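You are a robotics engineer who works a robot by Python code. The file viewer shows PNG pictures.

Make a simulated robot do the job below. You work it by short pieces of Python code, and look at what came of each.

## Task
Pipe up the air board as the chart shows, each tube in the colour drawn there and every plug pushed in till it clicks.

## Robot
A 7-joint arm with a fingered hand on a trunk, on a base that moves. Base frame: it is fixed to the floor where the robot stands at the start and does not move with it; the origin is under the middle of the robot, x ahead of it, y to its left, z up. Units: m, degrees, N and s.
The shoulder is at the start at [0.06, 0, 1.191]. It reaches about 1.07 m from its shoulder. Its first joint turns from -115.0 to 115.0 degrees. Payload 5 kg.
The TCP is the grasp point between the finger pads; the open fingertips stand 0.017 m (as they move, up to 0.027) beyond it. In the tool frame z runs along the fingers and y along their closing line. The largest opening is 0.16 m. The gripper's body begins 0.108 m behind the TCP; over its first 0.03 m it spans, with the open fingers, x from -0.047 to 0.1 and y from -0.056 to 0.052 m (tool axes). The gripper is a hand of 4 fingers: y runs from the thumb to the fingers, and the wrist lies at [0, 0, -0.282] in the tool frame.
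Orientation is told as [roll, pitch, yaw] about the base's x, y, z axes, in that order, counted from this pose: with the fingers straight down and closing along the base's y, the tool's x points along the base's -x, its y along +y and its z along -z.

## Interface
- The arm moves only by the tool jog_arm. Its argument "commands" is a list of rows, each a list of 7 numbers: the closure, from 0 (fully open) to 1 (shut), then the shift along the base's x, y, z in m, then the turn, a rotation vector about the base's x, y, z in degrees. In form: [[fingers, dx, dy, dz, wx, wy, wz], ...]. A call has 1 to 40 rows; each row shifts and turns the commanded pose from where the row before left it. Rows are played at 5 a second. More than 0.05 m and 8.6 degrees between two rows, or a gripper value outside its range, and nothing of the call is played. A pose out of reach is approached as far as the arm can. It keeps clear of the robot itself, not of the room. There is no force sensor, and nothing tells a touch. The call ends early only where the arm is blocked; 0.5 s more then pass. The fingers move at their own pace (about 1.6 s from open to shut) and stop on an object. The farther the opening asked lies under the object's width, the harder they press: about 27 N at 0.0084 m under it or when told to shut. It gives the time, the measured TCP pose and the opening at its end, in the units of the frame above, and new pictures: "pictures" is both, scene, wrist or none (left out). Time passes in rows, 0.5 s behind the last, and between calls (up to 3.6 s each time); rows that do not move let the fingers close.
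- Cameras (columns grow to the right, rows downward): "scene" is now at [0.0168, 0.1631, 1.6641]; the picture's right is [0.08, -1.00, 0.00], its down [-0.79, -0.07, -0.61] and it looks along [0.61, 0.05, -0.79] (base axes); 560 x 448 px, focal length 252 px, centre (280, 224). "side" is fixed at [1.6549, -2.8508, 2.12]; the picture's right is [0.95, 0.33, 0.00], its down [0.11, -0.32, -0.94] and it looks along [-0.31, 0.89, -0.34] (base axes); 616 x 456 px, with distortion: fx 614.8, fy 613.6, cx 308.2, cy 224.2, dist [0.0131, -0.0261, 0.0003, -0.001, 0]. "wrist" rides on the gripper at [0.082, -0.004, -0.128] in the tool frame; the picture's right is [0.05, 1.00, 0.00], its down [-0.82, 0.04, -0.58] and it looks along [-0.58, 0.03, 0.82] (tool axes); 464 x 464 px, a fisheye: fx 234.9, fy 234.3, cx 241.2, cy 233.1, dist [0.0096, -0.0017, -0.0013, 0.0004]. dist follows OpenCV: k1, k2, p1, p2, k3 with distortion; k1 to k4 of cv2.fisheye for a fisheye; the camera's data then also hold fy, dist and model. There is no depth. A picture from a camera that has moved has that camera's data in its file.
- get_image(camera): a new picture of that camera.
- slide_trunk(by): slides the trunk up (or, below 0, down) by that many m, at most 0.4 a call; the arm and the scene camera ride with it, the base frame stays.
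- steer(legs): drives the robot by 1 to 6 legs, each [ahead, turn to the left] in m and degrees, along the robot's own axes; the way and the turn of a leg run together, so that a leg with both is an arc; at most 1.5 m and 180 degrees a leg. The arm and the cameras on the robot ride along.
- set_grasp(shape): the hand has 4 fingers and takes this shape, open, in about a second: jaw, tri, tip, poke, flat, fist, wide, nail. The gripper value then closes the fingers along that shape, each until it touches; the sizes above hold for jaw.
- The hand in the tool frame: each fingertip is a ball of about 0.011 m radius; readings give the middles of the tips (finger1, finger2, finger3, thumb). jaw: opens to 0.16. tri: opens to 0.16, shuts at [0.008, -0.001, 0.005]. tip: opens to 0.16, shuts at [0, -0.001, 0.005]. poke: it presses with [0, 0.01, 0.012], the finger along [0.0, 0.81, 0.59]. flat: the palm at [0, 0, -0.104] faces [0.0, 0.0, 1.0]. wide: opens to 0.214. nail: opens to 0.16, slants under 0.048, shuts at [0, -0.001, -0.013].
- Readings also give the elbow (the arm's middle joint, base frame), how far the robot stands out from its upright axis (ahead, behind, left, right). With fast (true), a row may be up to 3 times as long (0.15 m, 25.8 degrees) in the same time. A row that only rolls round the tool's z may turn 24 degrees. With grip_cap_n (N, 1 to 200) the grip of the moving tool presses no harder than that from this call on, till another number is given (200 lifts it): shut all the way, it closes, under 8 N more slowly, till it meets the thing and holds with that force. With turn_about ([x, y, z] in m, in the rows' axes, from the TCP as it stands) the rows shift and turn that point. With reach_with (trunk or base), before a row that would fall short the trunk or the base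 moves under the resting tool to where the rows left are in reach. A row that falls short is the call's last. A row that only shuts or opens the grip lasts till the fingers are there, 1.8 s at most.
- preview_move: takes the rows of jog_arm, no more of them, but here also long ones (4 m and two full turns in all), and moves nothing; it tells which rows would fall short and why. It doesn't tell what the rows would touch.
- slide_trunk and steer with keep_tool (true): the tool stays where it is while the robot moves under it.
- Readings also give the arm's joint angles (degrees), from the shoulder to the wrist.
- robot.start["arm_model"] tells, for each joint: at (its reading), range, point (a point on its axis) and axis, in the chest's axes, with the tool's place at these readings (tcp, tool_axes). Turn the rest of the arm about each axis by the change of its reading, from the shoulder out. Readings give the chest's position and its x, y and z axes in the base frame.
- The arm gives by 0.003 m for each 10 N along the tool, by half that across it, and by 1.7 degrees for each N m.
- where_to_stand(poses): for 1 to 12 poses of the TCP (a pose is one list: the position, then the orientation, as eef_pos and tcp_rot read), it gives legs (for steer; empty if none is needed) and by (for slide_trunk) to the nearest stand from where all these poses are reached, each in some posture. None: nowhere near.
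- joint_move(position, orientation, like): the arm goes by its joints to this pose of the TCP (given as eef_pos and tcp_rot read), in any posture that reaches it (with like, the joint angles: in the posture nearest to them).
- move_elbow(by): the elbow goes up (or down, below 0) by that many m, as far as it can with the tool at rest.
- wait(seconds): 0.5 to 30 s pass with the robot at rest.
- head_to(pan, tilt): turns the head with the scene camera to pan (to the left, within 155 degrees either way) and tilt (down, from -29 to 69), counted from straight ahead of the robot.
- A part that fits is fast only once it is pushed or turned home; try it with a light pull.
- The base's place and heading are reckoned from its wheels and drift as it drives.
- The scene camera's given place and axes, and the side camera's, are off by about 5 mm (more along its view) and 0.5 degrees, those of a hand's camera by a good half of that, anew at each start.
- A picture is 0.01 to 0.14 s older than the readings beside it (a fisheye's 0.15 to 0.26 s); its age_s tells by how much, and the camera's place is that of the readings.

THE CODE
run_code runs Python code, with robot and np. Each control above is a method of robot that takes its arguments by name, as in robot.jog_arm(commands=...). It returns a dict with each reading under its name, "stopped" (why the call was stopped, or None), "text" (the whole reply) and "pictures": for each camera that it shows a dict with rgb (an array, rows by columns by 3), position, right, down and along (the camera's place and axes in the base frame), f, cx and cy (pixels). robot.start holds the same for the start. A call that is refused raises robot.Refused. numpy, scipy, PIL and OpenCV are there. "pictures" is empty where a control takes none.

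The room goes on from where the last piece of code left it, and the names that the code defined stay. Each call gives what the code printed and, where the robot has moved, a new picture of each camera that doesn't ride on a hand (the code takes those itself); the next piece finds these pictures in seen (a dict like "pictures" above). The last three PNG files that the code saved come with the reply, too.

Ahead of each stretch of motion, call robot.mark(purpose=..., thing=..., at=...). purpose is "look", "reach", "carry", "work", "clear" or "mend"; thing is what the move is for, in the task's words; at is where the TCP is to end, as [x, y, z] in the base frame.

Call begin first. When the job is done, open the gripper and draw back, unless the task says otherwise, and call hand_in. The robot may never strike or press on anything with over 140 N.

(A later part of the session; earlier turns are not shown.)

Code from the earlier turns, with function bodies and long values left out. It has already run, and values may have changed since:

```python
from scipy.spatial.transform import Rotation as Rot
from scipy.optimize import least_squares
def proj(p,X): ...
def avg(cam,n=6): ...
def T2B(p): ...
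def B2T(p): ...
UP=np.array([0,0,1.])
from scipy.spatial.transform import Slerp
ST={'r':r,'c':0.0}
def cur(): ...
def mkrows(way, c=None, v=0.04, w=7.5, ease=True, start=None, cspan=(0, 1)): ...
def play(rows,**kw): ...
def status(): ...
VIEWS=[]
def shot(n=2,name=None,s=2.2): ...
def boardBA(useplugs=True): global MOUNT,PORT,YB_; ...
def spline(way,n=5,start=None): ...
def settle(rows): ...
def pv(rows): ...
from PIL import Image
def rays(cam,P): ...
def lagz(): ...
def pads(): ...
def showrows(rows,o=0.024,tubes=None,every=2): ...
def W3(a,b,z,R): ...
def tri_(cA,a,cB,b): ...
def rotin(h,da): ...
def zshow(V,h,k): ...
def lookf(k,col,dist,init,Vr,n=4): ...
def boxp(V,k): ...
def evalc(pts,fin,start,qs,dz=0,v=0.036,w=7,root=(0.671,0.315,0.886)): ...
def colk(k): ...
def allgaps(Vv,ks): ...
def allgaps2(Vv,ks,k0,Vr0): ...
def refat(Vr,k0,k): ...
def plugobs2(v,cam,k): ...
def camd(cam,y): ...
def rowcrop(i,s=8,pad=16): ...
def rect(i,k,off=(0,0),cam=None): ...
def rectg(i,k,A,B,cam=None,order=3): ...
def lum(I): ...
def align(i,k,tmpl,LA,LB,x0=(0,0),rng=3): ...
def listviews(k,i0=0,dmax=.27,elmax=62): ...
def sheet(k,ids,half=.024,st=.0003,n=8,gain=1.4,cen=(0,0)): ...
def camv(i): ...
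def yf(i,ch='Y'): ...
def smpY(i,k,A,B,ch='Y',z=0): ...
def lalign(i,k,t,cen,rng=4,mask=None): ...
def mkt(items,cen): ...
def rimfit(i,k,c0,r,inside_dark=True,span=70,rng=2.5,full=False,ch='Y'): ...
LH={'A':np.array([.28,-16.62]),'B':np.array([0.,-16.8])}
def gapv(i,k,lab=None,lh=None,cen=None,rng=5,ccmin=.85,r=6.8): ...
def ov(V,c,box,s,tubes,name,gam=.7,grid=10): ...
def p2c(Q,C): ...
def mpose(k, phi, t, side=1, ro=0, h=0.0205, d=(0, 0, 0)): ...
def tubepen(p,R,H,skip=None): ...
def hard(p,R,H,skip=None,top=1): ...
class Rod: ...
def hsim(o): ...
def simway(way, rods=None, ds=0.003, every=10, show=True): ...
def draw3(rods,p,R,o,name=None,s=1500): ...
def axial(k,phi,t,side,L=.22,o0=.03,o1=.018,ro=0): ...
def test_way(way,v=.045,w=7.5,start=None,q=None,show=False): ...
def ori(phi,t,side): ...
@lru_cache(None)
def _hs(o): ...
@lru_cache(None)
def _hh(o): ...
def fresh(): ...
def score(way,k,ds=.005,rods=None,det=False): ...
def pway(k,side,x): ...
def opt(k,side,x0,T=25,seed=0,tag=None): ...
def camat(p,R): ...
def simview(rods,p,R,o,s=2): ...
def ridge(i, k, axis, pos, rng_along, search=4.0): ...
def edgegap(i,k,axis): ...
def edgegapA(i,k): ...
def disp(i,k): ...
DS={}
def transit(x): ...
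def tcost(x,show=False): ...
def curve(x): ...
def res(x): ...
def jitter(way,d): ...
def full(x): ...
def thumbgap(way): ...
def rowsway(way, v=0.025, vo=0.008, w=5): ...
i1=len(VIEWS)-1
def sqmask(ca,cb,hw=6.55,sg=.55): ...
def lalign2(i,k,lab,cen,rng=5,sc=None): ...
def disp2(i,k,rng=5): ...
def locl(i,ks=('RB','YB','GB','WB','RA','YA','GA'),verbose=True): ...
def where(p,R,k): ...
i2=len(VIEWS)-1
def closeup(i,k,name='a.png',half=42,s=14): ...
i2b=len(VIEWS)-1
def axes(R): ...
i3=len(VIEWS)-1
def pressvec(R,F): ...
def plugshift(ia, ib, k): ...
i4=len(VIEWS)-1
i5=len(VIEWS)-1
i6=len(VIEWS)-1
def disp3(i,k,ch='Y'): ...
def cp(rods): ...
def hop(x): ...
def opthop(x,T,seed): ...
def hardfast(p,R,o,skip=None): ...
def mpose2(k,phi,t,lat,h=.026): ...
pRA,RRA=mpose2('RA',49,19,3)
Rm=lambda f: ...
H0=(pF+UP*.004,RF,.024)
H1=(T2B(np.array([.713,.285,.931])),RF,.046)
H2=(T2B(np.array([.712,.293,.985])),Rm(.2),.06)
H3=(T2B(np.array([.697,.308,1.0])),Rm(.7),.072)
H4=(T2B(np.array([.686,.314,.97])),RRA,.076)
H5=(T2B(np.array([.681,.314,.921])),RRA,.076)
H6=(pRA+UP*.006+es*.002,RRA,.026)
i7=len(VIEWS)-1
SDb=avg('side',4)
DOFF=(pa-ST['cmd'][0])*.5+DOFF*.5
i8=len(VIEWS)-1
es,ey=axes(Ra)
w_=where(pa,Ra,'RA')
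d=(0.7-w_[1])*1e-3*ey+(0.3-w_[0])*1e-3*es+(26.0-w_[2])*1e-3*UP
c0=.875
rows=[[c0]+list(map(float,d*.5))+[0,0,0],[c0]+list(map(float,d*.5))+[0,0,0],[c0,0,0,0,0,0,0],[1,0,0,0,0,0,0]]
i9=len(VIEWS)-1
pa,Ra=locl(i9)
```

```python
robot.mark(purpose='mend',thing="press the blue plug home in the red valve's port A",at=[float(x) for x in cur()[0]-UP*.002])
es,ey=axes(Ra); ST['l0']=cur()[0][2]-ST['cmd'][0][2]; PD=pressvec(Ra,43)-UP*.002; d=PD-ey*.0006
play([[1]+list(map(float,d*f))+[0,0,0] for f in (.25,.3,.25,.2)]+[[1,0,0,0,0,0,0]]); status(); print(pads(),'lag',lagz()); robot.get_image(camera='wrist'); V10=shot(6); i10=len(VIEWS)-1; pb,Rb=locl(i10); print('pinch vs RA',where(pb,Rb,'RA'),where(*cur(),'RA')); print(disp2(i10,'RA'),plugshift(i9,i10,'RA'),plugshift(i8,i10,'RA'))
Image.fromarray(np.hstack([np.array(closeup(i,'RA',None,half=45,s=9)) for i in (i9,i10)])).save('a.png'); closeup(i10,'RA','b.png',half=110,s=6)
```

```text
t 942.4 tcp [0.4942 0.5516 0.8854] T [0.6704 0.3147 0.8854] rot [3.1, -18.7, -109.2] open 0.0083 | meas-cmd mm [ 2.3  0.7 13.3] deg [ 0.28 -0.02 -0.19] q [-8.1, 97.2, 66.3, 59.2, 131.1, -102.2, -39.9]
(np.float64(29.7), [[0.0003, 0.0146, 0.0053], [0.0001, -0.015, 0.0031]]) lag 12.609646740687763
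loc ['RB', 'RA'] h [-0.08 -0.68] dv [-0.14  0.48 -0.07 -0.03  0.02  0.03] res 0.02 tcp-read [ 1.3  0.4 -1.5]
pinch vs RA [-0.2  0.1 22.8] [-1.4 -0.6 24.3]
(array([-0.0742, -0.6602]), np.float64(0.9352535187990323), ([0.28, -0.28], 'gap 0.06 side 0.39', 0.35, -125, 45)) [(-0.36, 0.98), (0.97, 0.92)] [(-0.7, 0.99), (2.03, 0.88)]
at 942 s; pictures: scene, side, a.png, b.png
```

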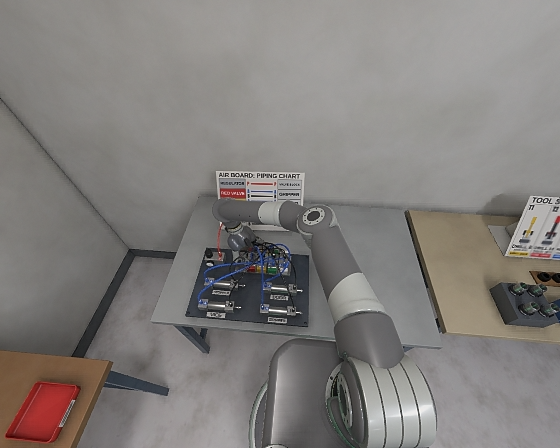

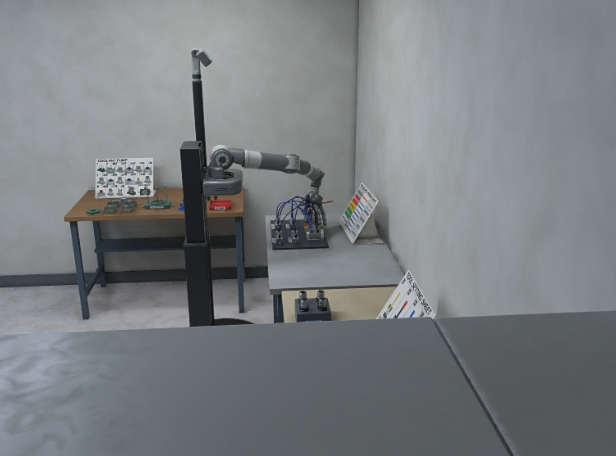

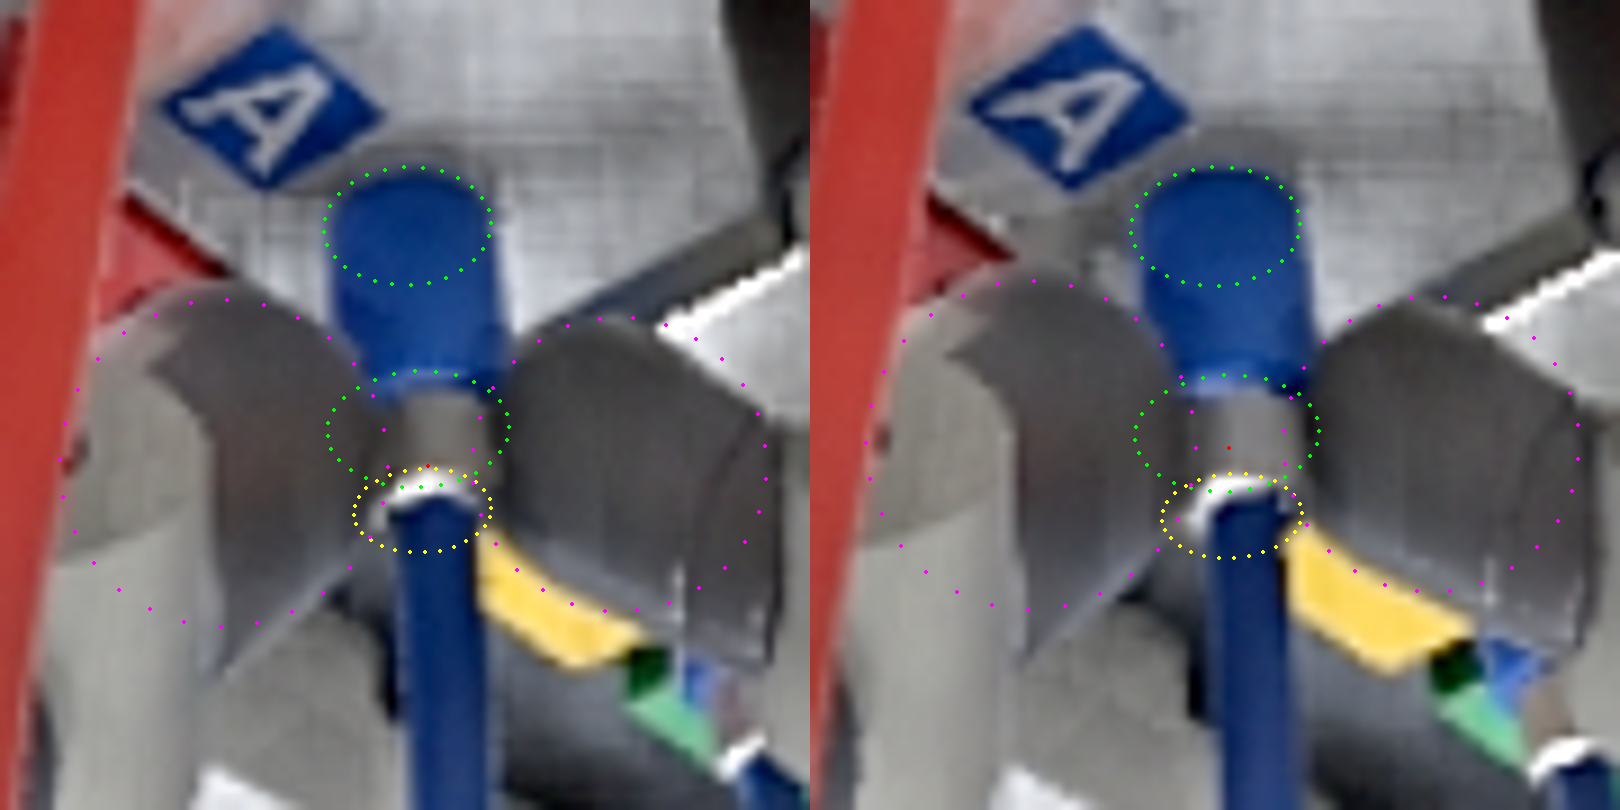

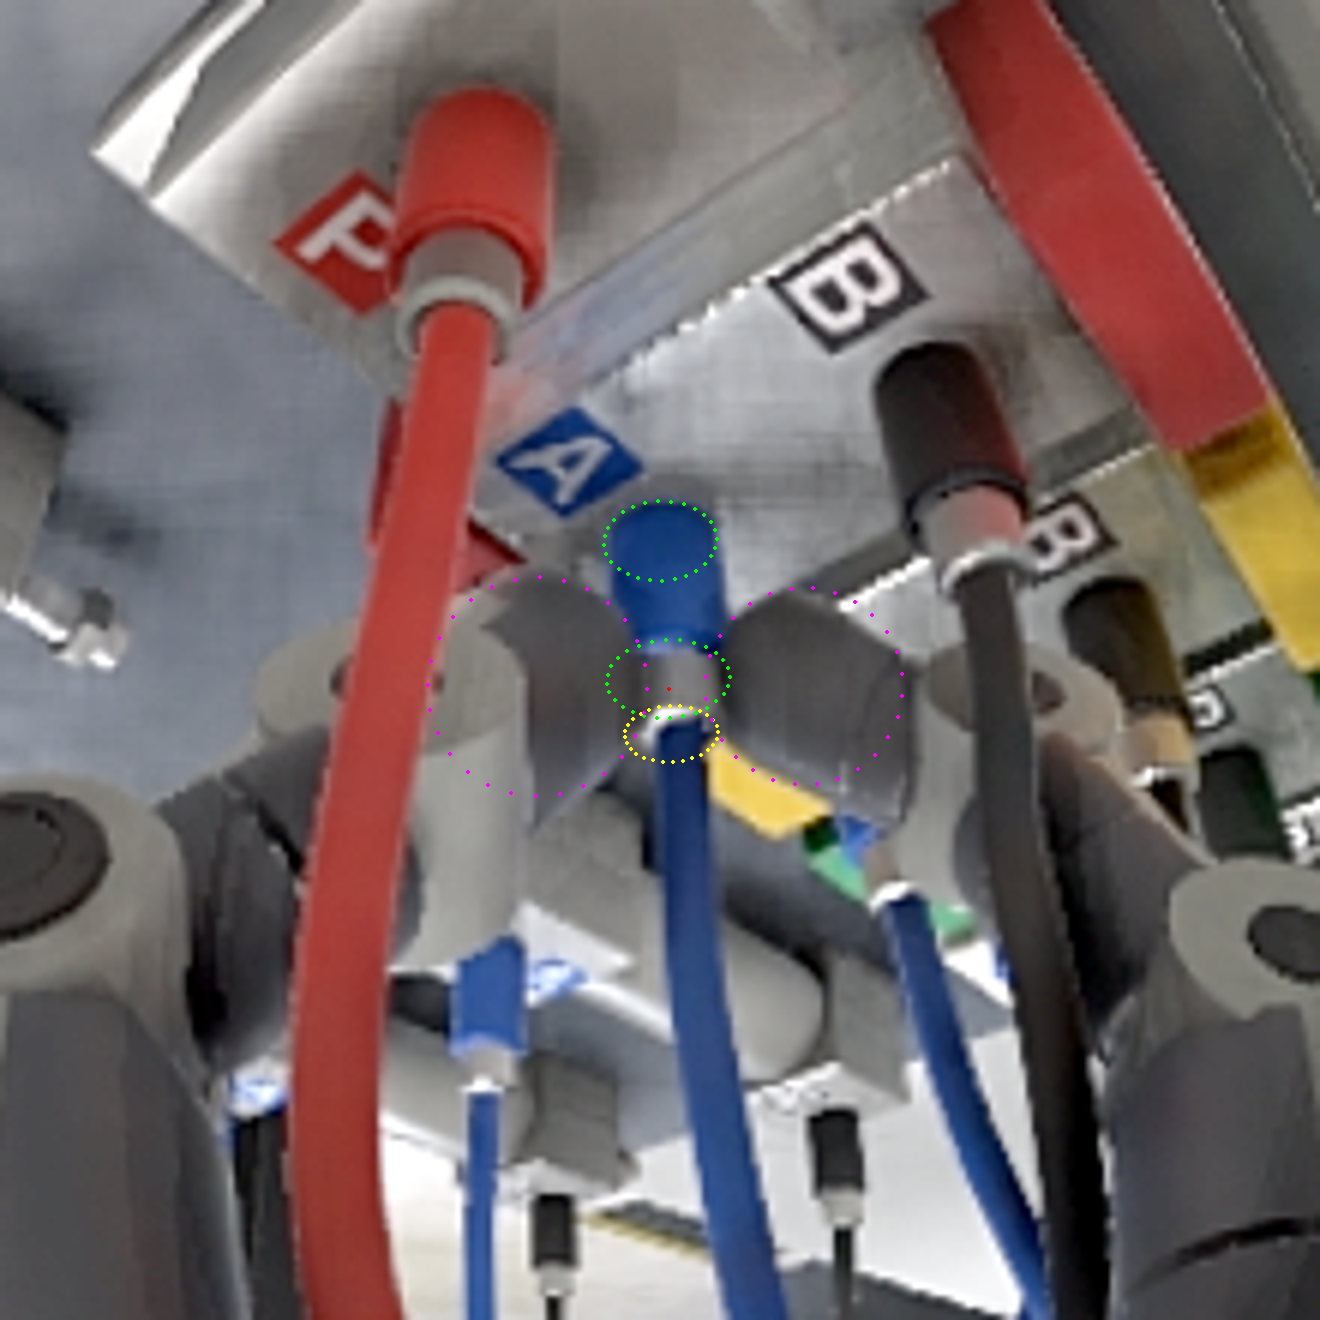

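```python
u_=-PD*(lagz()*1e-3/abs(PD[2]))+UP*.0016-pressvec(Ra,7.5)
play([[1]+list(map(float,u_*f))+[0,0,0] for f in (.35,.3,.22,.13)]); status(); print(pads(),'lag',lagz()); robot.get_image(camera='wrist'); V11=shot(6); i11=len(VIEWS)-1; pb,Rb=locl(i11); print('pinch vs RA',where(pb,Rb,'RA'),where(*cur(),'RA')); print(disp2(i11,'RA'),plugshift(i10,i11,'RA'),plugshift(i8,i11,'RA'))
for k in ('RB','YB'): print(k,disp2(i11,k))
Image.fromarray(np.hstack([np.array(closeup(i,'RA',None,half=45,s=9)) for i in (i10,i11)])).save('a.png')
```

```text
t 943.7 tcp [0.4952 0.551  0.8893] T [0.6711 0.3137 0.8893] rot [3.0, -19.0, -109.1] open 0.0067 | meas-cmd mm [ 3.  -1.9  0.9] deg [ 0.03  0.16 -0.12] q [-7.8, 96.5, 66.2, 59.9, 132.0, -102.6, -39.5]
(np.float64(26.4), [[-0.0007, 0.0123, 0.0049], [0.0001, -0.014, 0.0029]]) lag 0.1704104522055605
loc ['RB', 'YB', 'RA'] h [-2.21 -0.46] dv [ 1.48  0.57 -0.59 -0.1  -0.12 -0.01] res 0.06 tcp-read [ 0.9  1.9 -0.9]
pinch vs RA [ 0.4 -0.1 27.3] [-1.6  0.5 28.2]
(array([-2.3988, -0.3425]), np.float64(0.9528774240409328), ([0.14, -0.06], 'gap -0.04 side 0.15', 0.32, -125, 46)) [(0.0, 0.99), (2.01, 0.88)] [(-0.59, 0.97), (2.14, 0.55)]
RB (array([-2.2124, -0.4615]), np.float64(0.9203567411691973), ([-0.34, -0.52], 'gap 0.73 side -0.16', 0.13, -107, 50))
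YB (array([-2.1952, -0.7201]), np.float64(0.8144410004226416), ([-0.25, -0.32], 'gap 0.30 side -0.18', 0.15, -101, 39))
at 944 s; pictures: scene, side, a.png
```

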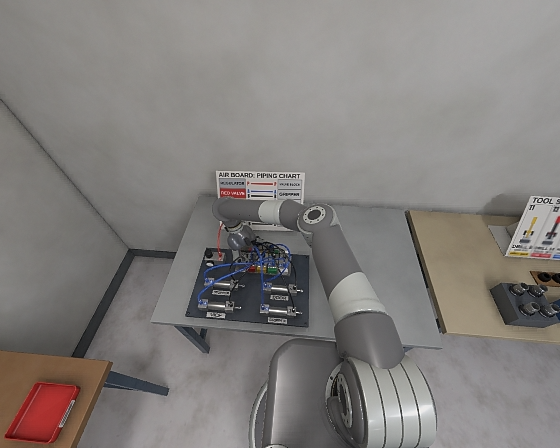

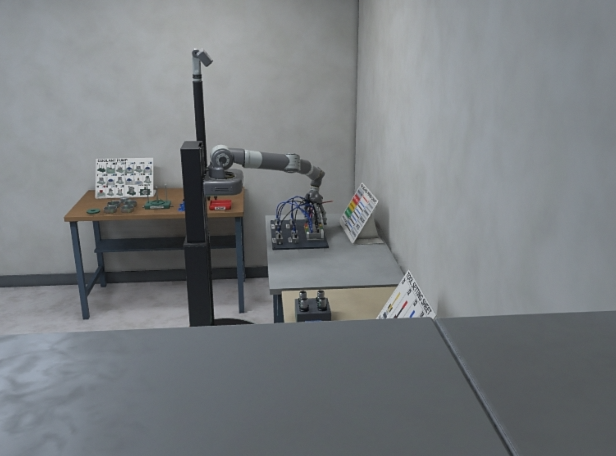

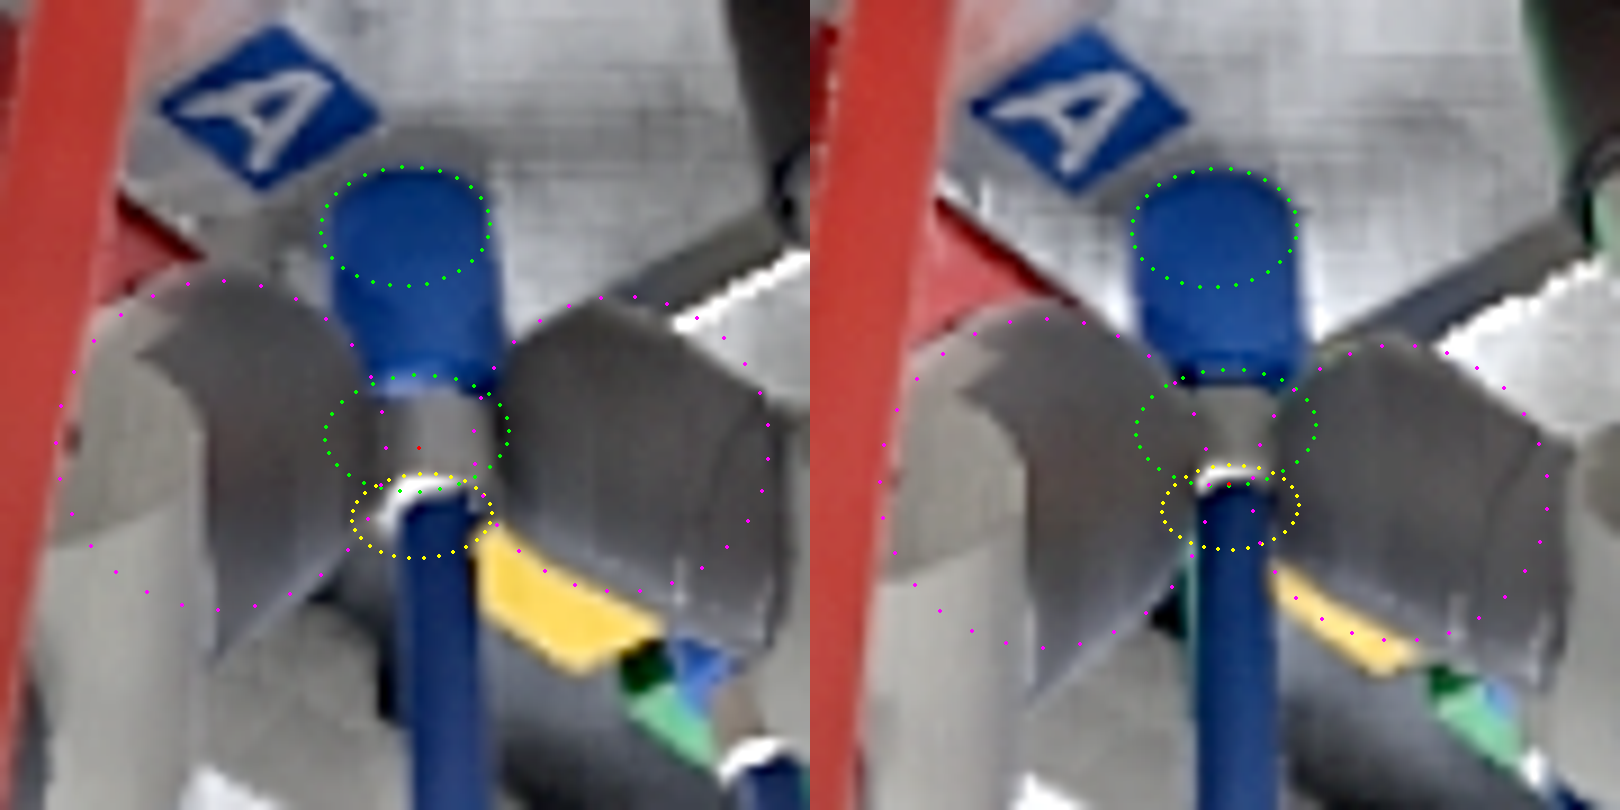

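```python
robot.mark(purpose='clear',thing="blue tube's plug in the red valve's port A",at=[float(x) for x in H5[0]])
DOFF=np.array([.003,0,.0005]); ST['c']=.84; rows=settle([[.84,0,0,0,0,0,0]]+rowsway([H6,H5],v=.016,vo=.009)); print(len(rows),pv(rows))
play(rows); status(); robot.get_image(camera='wrist'); V12=shot(8,'w.png',3); i12=len(VIEWS)-1; pa,Ra=locl(i12)
for k in ('RA','YA','GA','RB','YB','GB'): print(k,disp2(i12,k),disp3(i12,k))
Image.fromarray(np.hstack([np.array(sheet(k,[i],half=.024,st=.00015,n=1,gain=1.3,cen=(0,.005))) for k,i in (('RA',i12),('YA',i12),('RA',i8),('YA',i7),('RB',i12))])).save('b.png')
```

```text
9 every row is in reach
t 946.6 tcp [0.5038 0.5554 0.9208] T [0.6808 0.3144 0.9208] rot [3.0, -19.0, -109.0] open 0.075 | meas-cmd mm [2.6 0.3 0.3] deg [ 0.03  0.16 -0.02] q [-7.0, 93.5, 67.1, 61.3, 134.9, -105.7, -38.3]
loc ['RB', 'YB', 'RA', 'YA'] h [-0.97 -1.24] dv [ 0.23  0.6  -0.64 -0.1   0.01 -0.03] res 0.03 tcp-read [ 0.1 -0.4 -0.3]
RA (array([-1.1092, -1.1291]), np.float64(0.9152869604663688), ([0.03, -0.05], 'gap 0.02 side 0.06', 0.14, -129, 51)) gap -0.05 side -0.03 rms 0.14 el 51
YA (array([-1.0728, -1.4496]), np.float64(0.8752616264666708), ([0.15, -0.36], 'gap 0.24 side 0.30', 0.18, -118, 43)) gap 0.14 side 0.30 rms 0.17 el 43
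GA (array([-1.6899,  6.306 ]), np.float64(0.57528953981771), None) None
RB (array([-0.8634, -1.1193]), np.float64(0.9157737251411084), ([-0.29, -0.53], 'gap 0.90 side -0.06', 0.1, -113, 56)) gap 0.82 side -0.11 rms 0.10 el 56
YB (array([-0.7872, -1.3581]), np.float64(0.8579704800269914), ([-0.14, -0.05], 'gap 0.09 side -0.12', 0.16, -105, 46)) gap -0.06 side -0.09 rms 0.16 el 46
GB (array([-0.666, -1.512]), np.float64(0.7481812945677454), ([-0.4, -0.75], 'gap 0.66 side -0.24', 0.28, -101, 38)) gap 0.36 side -0.22 rms 0.28 el 38
at 947 s; pictures: scene, side, w.png, b.png
```

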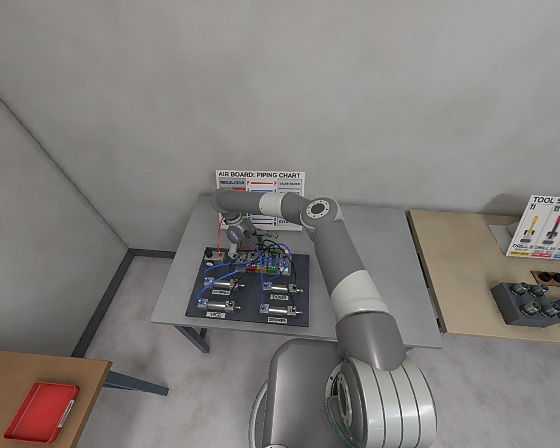

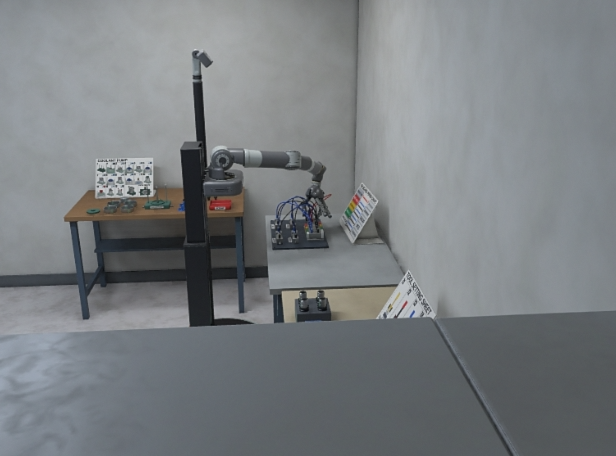

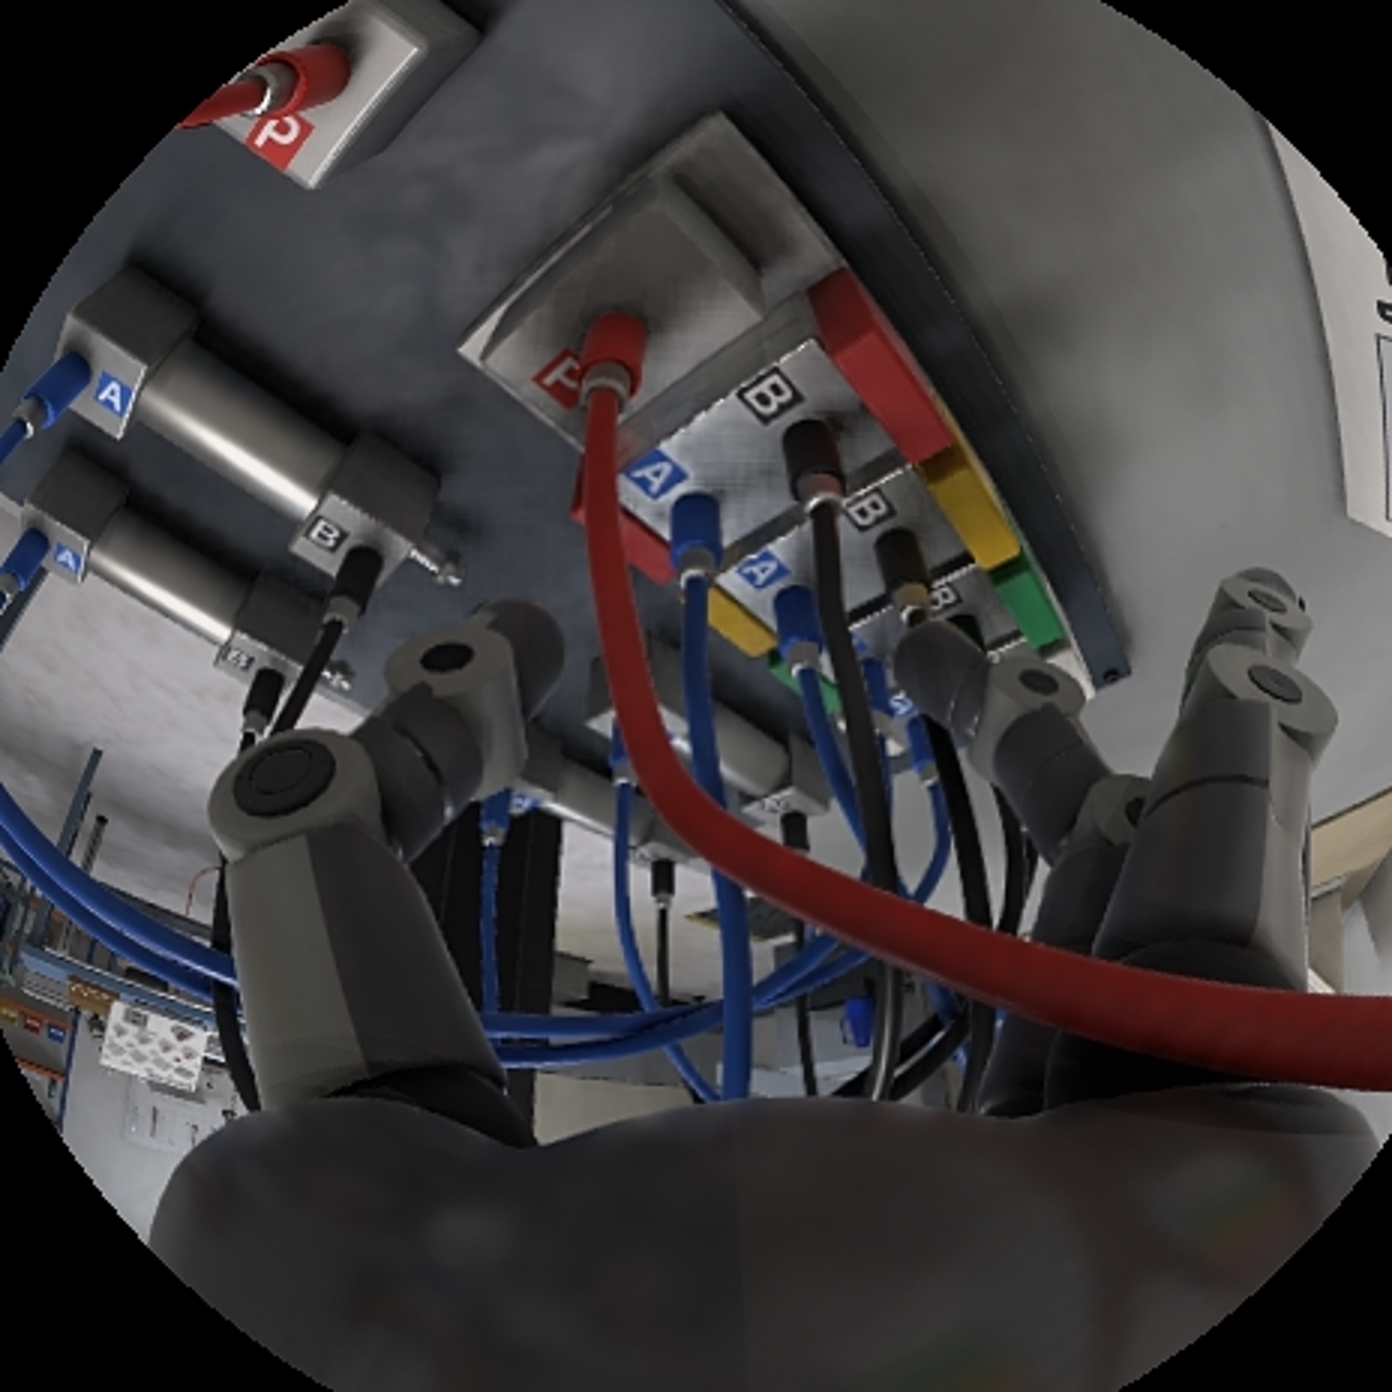

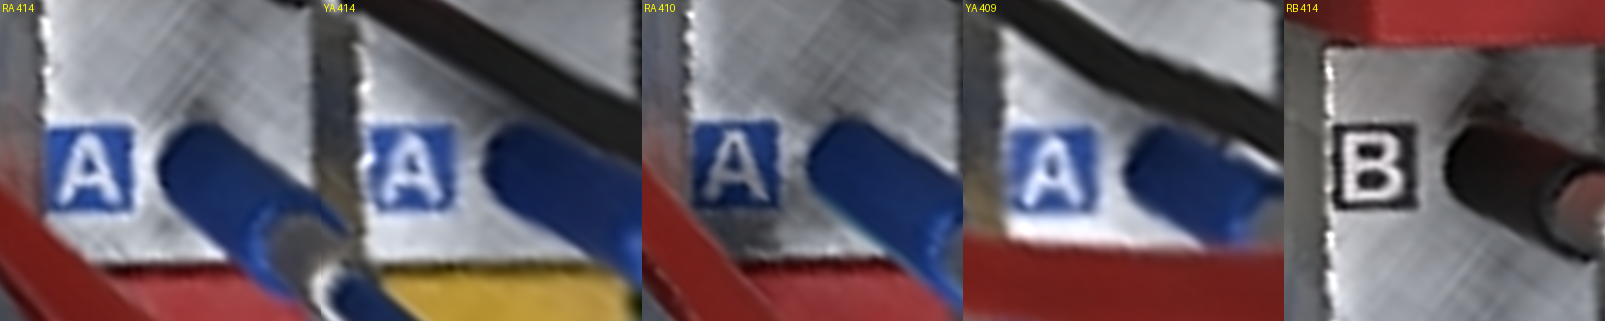

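```python
def obs2(i,k):
    lab=k[-1]; x,cc=lalign2(i,k,lab,-LH[lab],5)
    if cc<.8: return None
    h=x+LH[lab]; rf=rimfit(i,k,h,6.8,span=75)
    if rf is None or rf[2]>.36: return None
    return (i,rf[0]-h,rf[3],rf[4],rf[2])
def jfit(D,w=None):
    A=np.vstack([np.c_[np.eye(2),np.array([np.cos(az),np.sin(az)])/np.tan(el)] for _,d,az,el,_ in D]); y=np.concatenate([d for _,d,_,_,_ in D]); nb=sum(i>400 for i,*_ in D); nf=len(D)-nb
    w=np.repeat([1/np.sqrt(nb) if i>400 else 1/np.sqrt(nf) for i,*_ in D],2); s=least_squares(lambda x:(A@x-y)*w,np.zeros(3)); return np.round(s.x,2),nf,nb
for k,last in (('YA',999),('RB',999),('GB',999),('WB',999),('GA',999),('RA',i8),('YB',i2b)):
    B_=[o for o in (obs2(i,k) for i in (i1,i2,i3,i4,i5,i6,i7,i8,i9,i10,i11,i12) if i<=last) if o]; F_=[o for o in (obs2(d[0],k) for d in DS[k]) if o]
    print(k,jfit(F_+B_) if B_ else None,[(i,np.round(d,1).tolist()) for i,d,*_ in B_])
for k,i0 in (('RA',i10),('YB',i4)):
    B_=[o for o in (obs2(i,k) for i in (i4,i5,i6,i7,i8,i9,i10,i11,i12) if i>=i0) if o]; print(k,'after',[(i,np.round(d,1).tolist(),int(np.degrees(az))) for i,d,az,*_ in B_])
```

```text
YA (array([ 0.27, -0.04,  0.32]), 22, 3) [(402, [0.3, -0.2]), (409, [-0.1, -0.4]), (414, [0.2, -0.4])]
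RB (array([ 0.01, -0.15,  0.35]), 13, 9) [(403, [-0.1, -0.5]), (405, [-0.0, -0.5]), (406, [0.1, -0.7]), (409, [0.0, -0.4]), (410, [-0.0, -0.5]), (411, [-0.0, -0.5]), (412, [-0.1, -0.5]), (413, [-0.3, -0.5]), (414, [-0.3, -0.5])]
GB (array([-0.19,  0.  ,  0.54]), 5, 2) [(402, [-0.2, -0.4]), (409, [-0.6, -0.6])]
WB (array([-0.16,  0.09,  0.44]), 10, 1) [(402, [-0.4, -0.4])]
GA None []
RA (array([0.29, 0.12, 0.68]), 25, 4) [(403, [-0.1, -0.3]), (405, [-0.4, 0.1]), (408, [-0.6, 0.2]), (410, [-0.1, -0.7])]
YB (array([0.29, 0.1 , 0.82]), 10, 2) [(402, [-0.0, -0.3]), (403, [-0.2, -0.5])]
RA after [(412, [0.3, -0.3], -125), (413, [0.1, -0.1], -125), (414, [0.0, -0.1], -129)]
YB after [(406, [0.2, -0.3], -139), (407, [-0.0, -0.1], -140), (408, [0.0, -0.0], -140), (409, [0.2, 0.1], -107), (410, [0.1, -0.1], -102), (411, [0.0, -0.1], -102), (413, [-0.2, -0.3], -101), (414, [-0.1, -0.1], -105)]
at 947 s; pictures: none, as the robot has not moved
```

```python
OUT1=(T2B(np.array([.680,.315,1.04])),RRA,.085)
robot.mark(purpose='clear',thing='air board, all tubes plugged',at=[float(x) for x in T2B(np.array([.42,.30,1.14]))])
rows=settle(rowsway([H4,OUT1],v=.022,vo=.009)); print(len(rows),pv(rows))
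play(rows); status(); robot.get_image(camera='wrist'); V13=shot(8,'w.png',3); i13=len(VIEWS)-1
SDb=avg('side',4); ov(SDb,SDb,[262,150,365,255],10,[],'c.png')
```

```text
8 every row is in reach
t 948.4 tcp [0.502  0.5573 1.039 ] T [0.6798 0.3169 1.039 ] rot [3.0, -19.0, -109.0] open 0.0839 | meas-cmd mm [ 2.1  1.6 -0.5] deg [ 0.03  0.16 -0.02] q [-4.5, 82.1, 69.0, 67.9, 146.8, -113.5, -32.8]
at 948 s; pictures: scene, side, w.png, c.png
```

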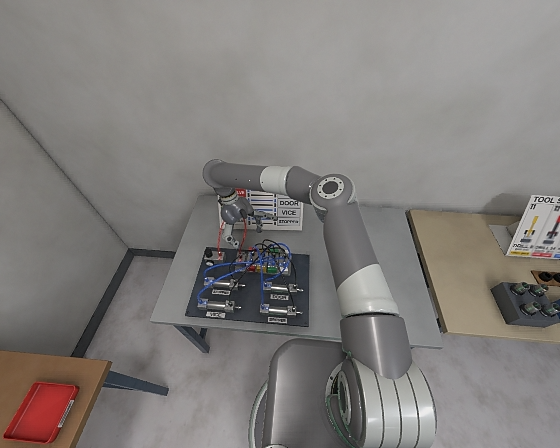

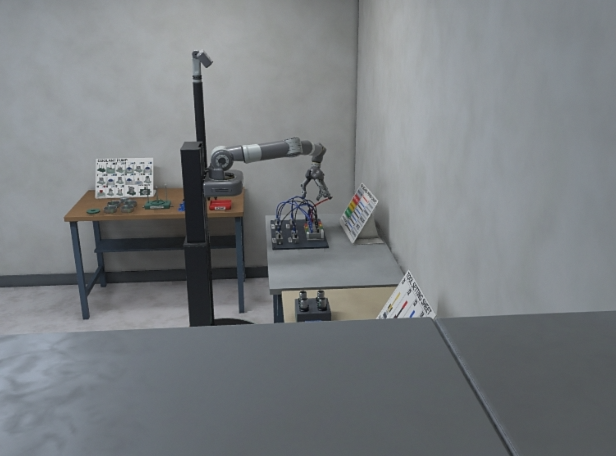

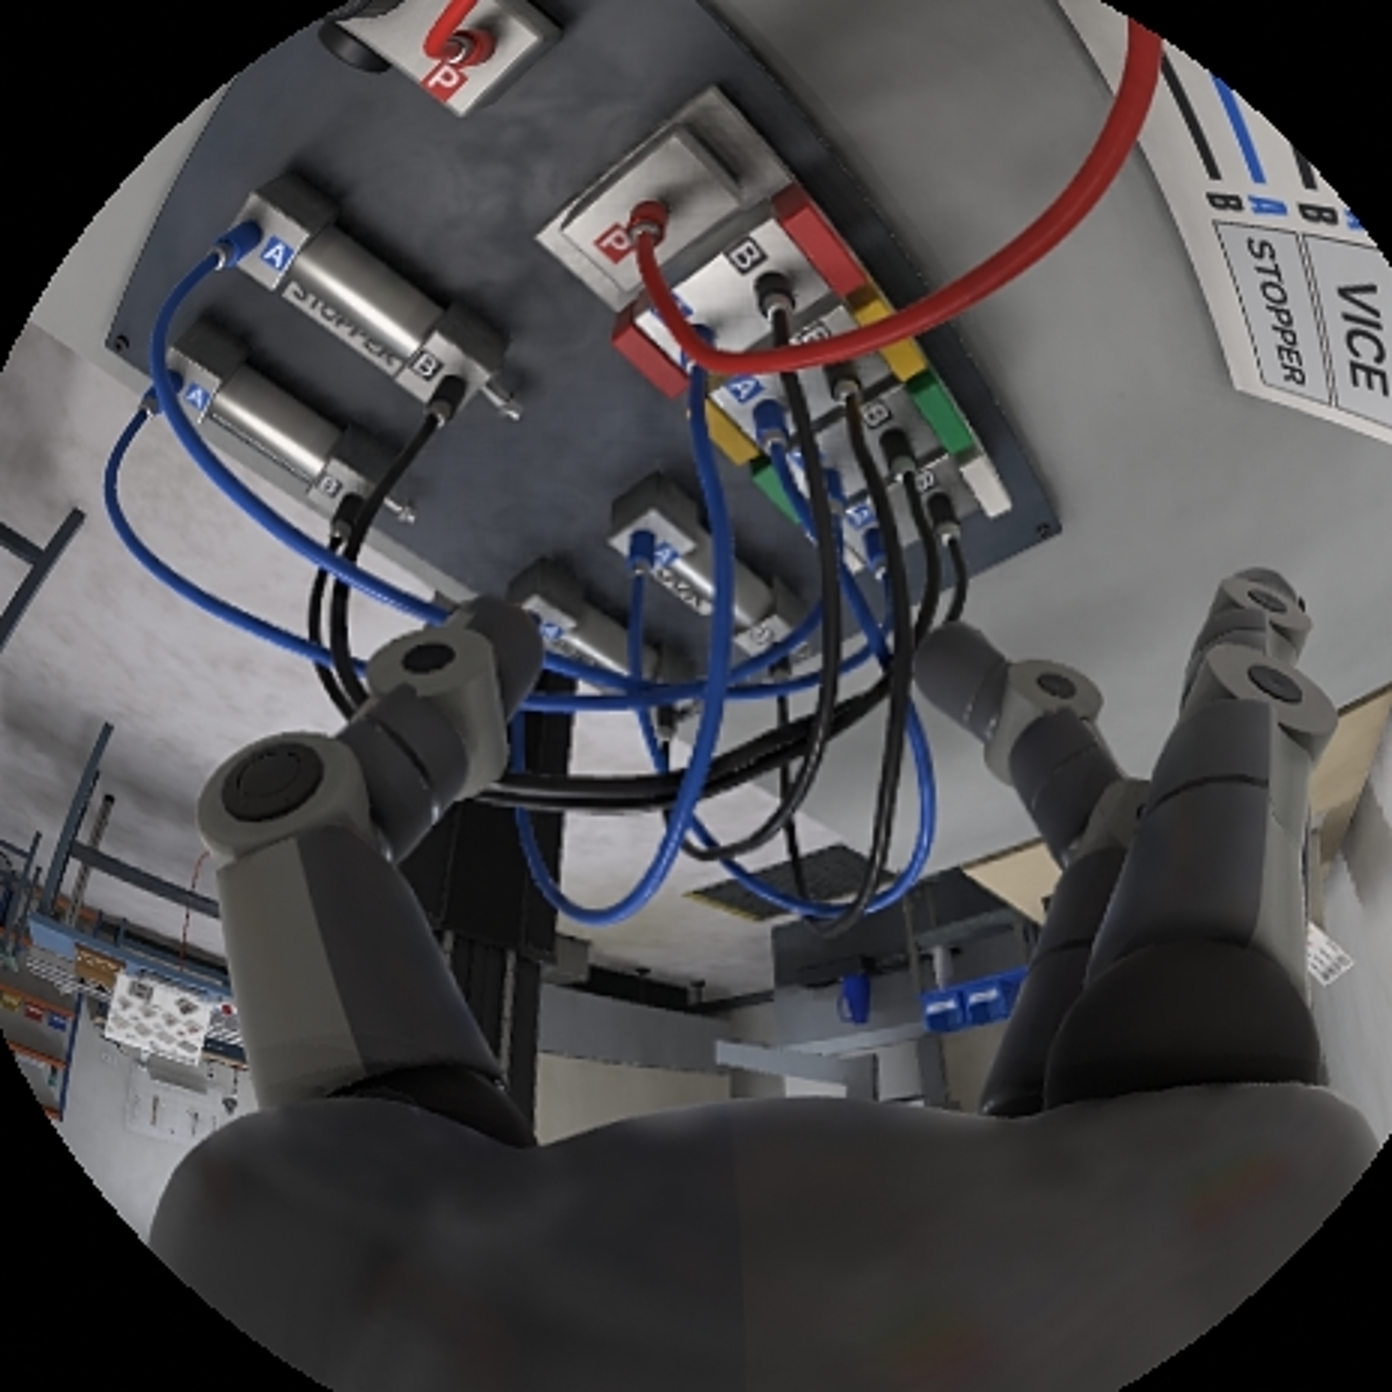

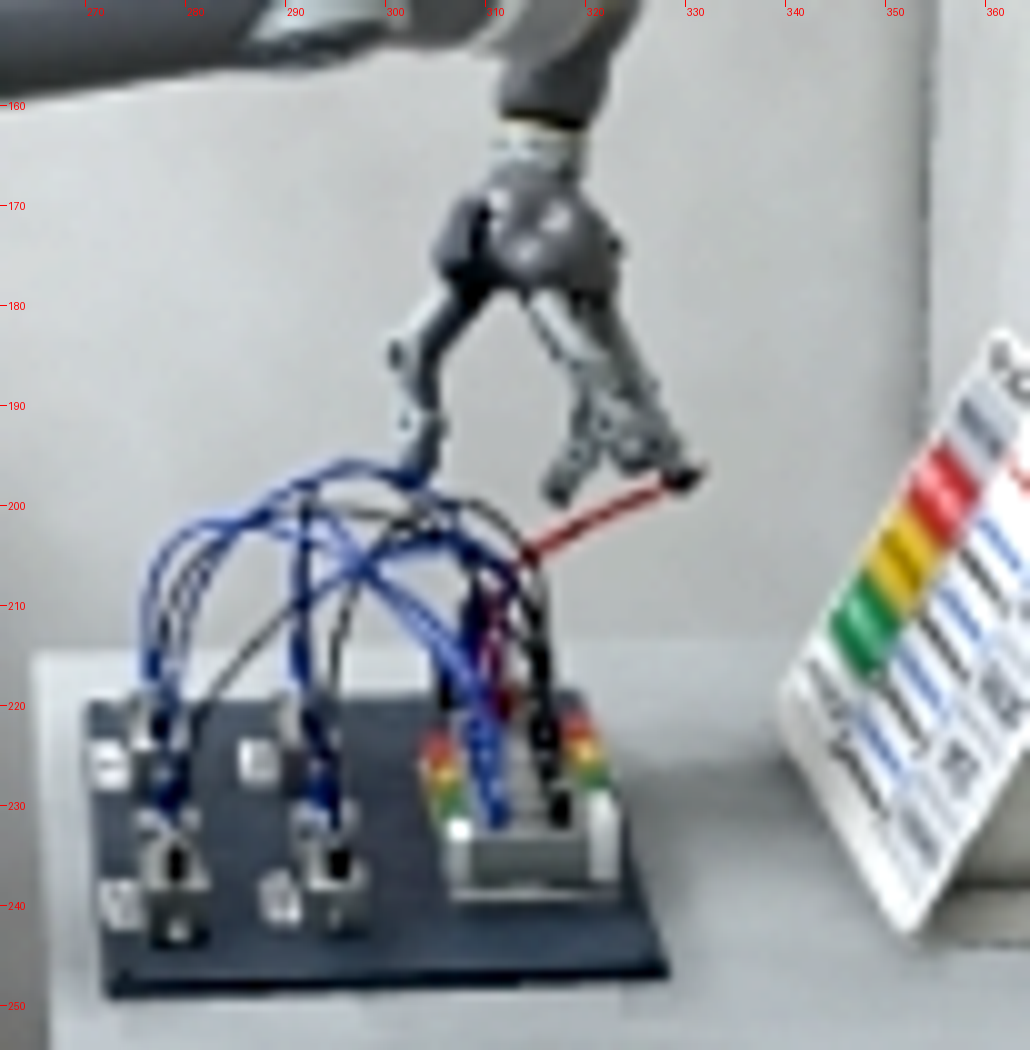

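```python
pa,Ra=locl(i13)
def dispP(i,k):
    c0=camv(i); c1=VIEWS[i]['cam']; uv=proj(c1,PORT[k]); r=rays(c0,uv[None])[0]; X=c0['position']+r*(PORT[k][2]-c0['position'][2])/r[2]; h=B2T(X-PORT[k])[:2]*1e3
    rf=rimfit(i,k,h,6.8,span=75,ch='G')
    if rf is None: return None
    return np.round(rf[0]-h,2).tolist(),round(rf[2],2),int(np.degrees(rf[3])),int(np.degrees(rf[4]))
for i in (i1,i2,i7,i8,i11,i12,i13): print(i,'P',dispP(i,'P'),'reg',dispP(i,'regP'))
Image.fromarray(np.vstack([np.array(sheet(k,[i1,i7,i8,i12,i13],half=.026,st=.00016,n=5,gain=1.3)) for k in ('P','regP')])).save('b.png')
p0,R0_=ST['cmd']; Rend=ori(70,15,-1)
way=[W3(.665,.315,1.11,R0_),W3(.59,.31,1.155,Slerp([0,1],Rot.from_matrix([R0_,Rend]))(.4).as_matrix()),W3(.42,.30,1.16,Rend)]
rowsE=settle(mkrows(spline(way),c=0,v=.04,w=7,cspan=(.1,.7))); showrows(rowsE,o=.12,every=2); print(pv(rowsE))
```

```text
loc ['RB', 'YA'] h [-1.07 -0.86] dv [ 0.36  0.74  0.16 -0.1  -0.02 -0.03] res 0.09 tcp-read [ 0.5 -1.3 -0.2]
402 P ([0.35, -0.45], 0.33, 176, 59) reg ([-0.14, 0.0], 0.23, 141, 52)
403 P ([0.2, -0.34], 0.4, 168, 49) reg None
409 P None reg ([0.17, -0.1], 0.47, 140, 69)
410 P ([-0.36, -0.76], 0.39, -139, 62) reg None
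413 P ([-0.02, -0.59], 0.57, -137, 62) reg ([-0.22, -0.0], 0.2, 133, 61)
414 P ([0.39, -0.87], 0.48, -143, 65) reg ([0.01, 0.07], 0.39, 137, 64)
415 P ([-0.48, -0.68], 0.36, -142, 75) reg ([0.6, -0.75], 0.26, 138, 74)
0 [0.677 0.316 1.058] tilt 19 to -122 wd 0.69 [-4, 80, 69, 69, 149, -115, -32] el 1.42 (18.8, 'WB', 'thn')
2 [0.652 0.314 1.125] tilt 19 to -122 wd 0.67 [-2, 73, 71, 76, 156, -117, -29] el 1.47 (65.8, 'WB', 'thn')
4 [0.585 0.31  1.156] tilt 18 to -117 wd 0.61 [3, 68, 76, 91, 156, -114, -28] el 1.50 (85.4, 'RA', 'f2n')
6 [0.512 0.305 1.165] tilt 16 to -114 wd 0.54 [5, 66, 81, 104, 155, -110, -25] el 1.52 (86.9, 'RA', 'f10')
8 [0.438 0.301 1.162] tilt 15 to -111 wd 0.49 [5, 65, 84, 115, 153, -105, -22] el 1.52 (94.7, 'RA', 'f1n')
10 [0.42 0.3  1.16] tilt 15 to -110 wd 0.47 [5, 65, 85, 117, 153, -104, -21] el 1.53 (99.2, 'RA', 'f1n')
rows 11 margin [106, 75, 62, 30, 8, 47, 140] err 0.0001 clear (39.2, 'WB', 'thn') maxstep 8
every row is in reach
at 948 s; pictures: scene, side, b.png
```

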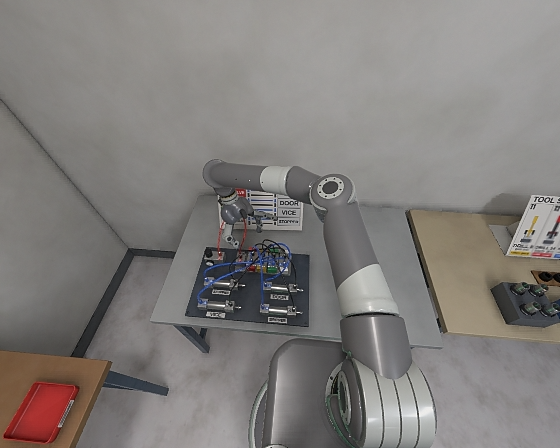

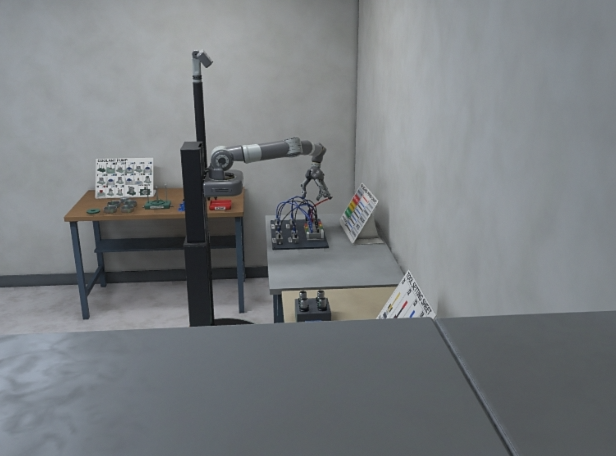

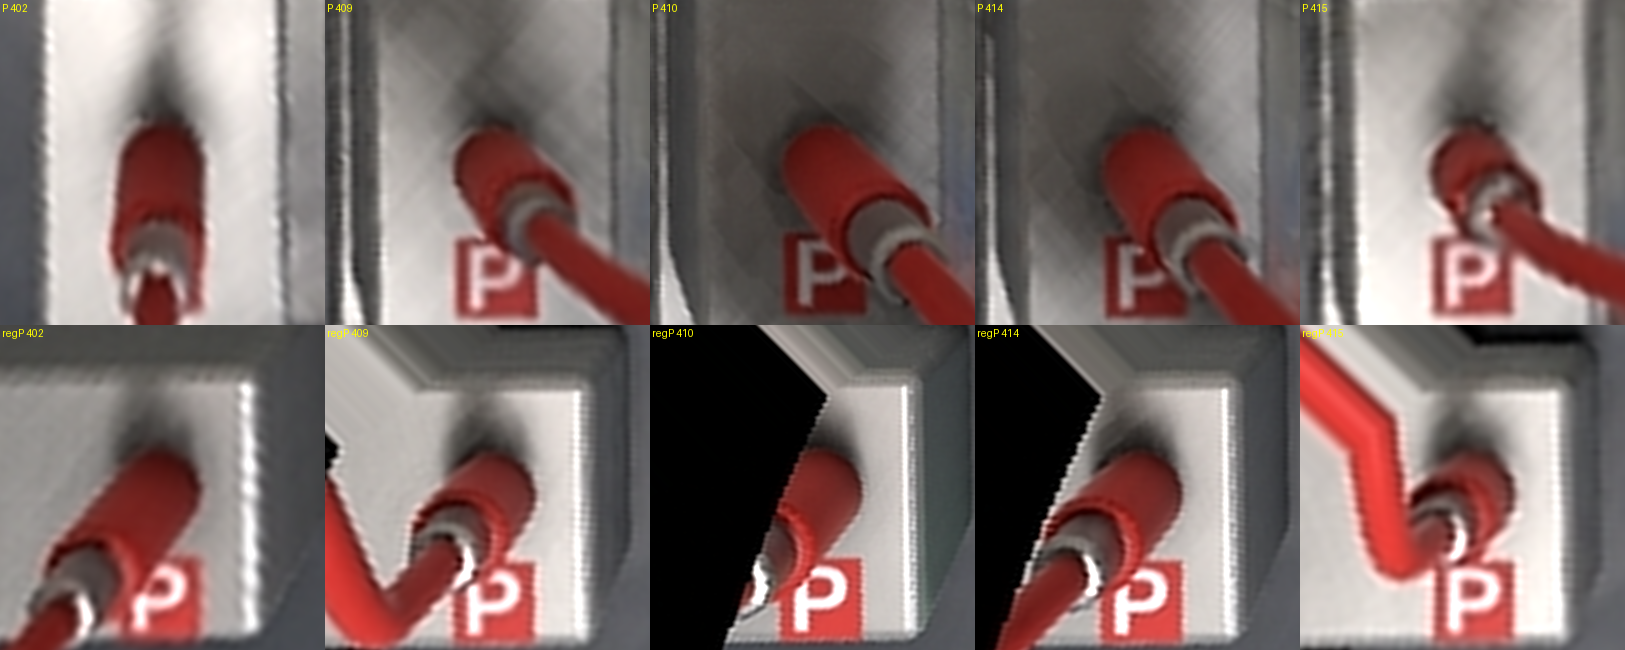

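```python
robot.mark(purpose='clear',thing='air board, all tubes plugged',at=[float(x) for x in way[-1][0]])
play(rowsE); status(); robot.get_image(camera='wrist'); VE=shot(6,'w.png',3)
SCe=avg('scene',4); ov(SCe,SCe,[170,160,340,340],8,[],'a.png',grid=50); SDb=avg('side',4); ov(SDb,SDb,[232,120,385,265],8,[],'c.png',grid=50)
```

```text
t 950.8 tcp [0.2719 0.4396 1.1622] T [0.4221 0.2984 1.1622] rot [0.2, -14.8, -87.0] open 0.1596 | meas-cmd mm [ 2.5 -0.7  2.2] deg [ 0.21 -0.18  0.05] q [5.3, 65.0, 84.7, 117.4, 152.3, -104.4, -20.6]
at 951 s; pictures: scene, side, w.png, a.png, c.png
```

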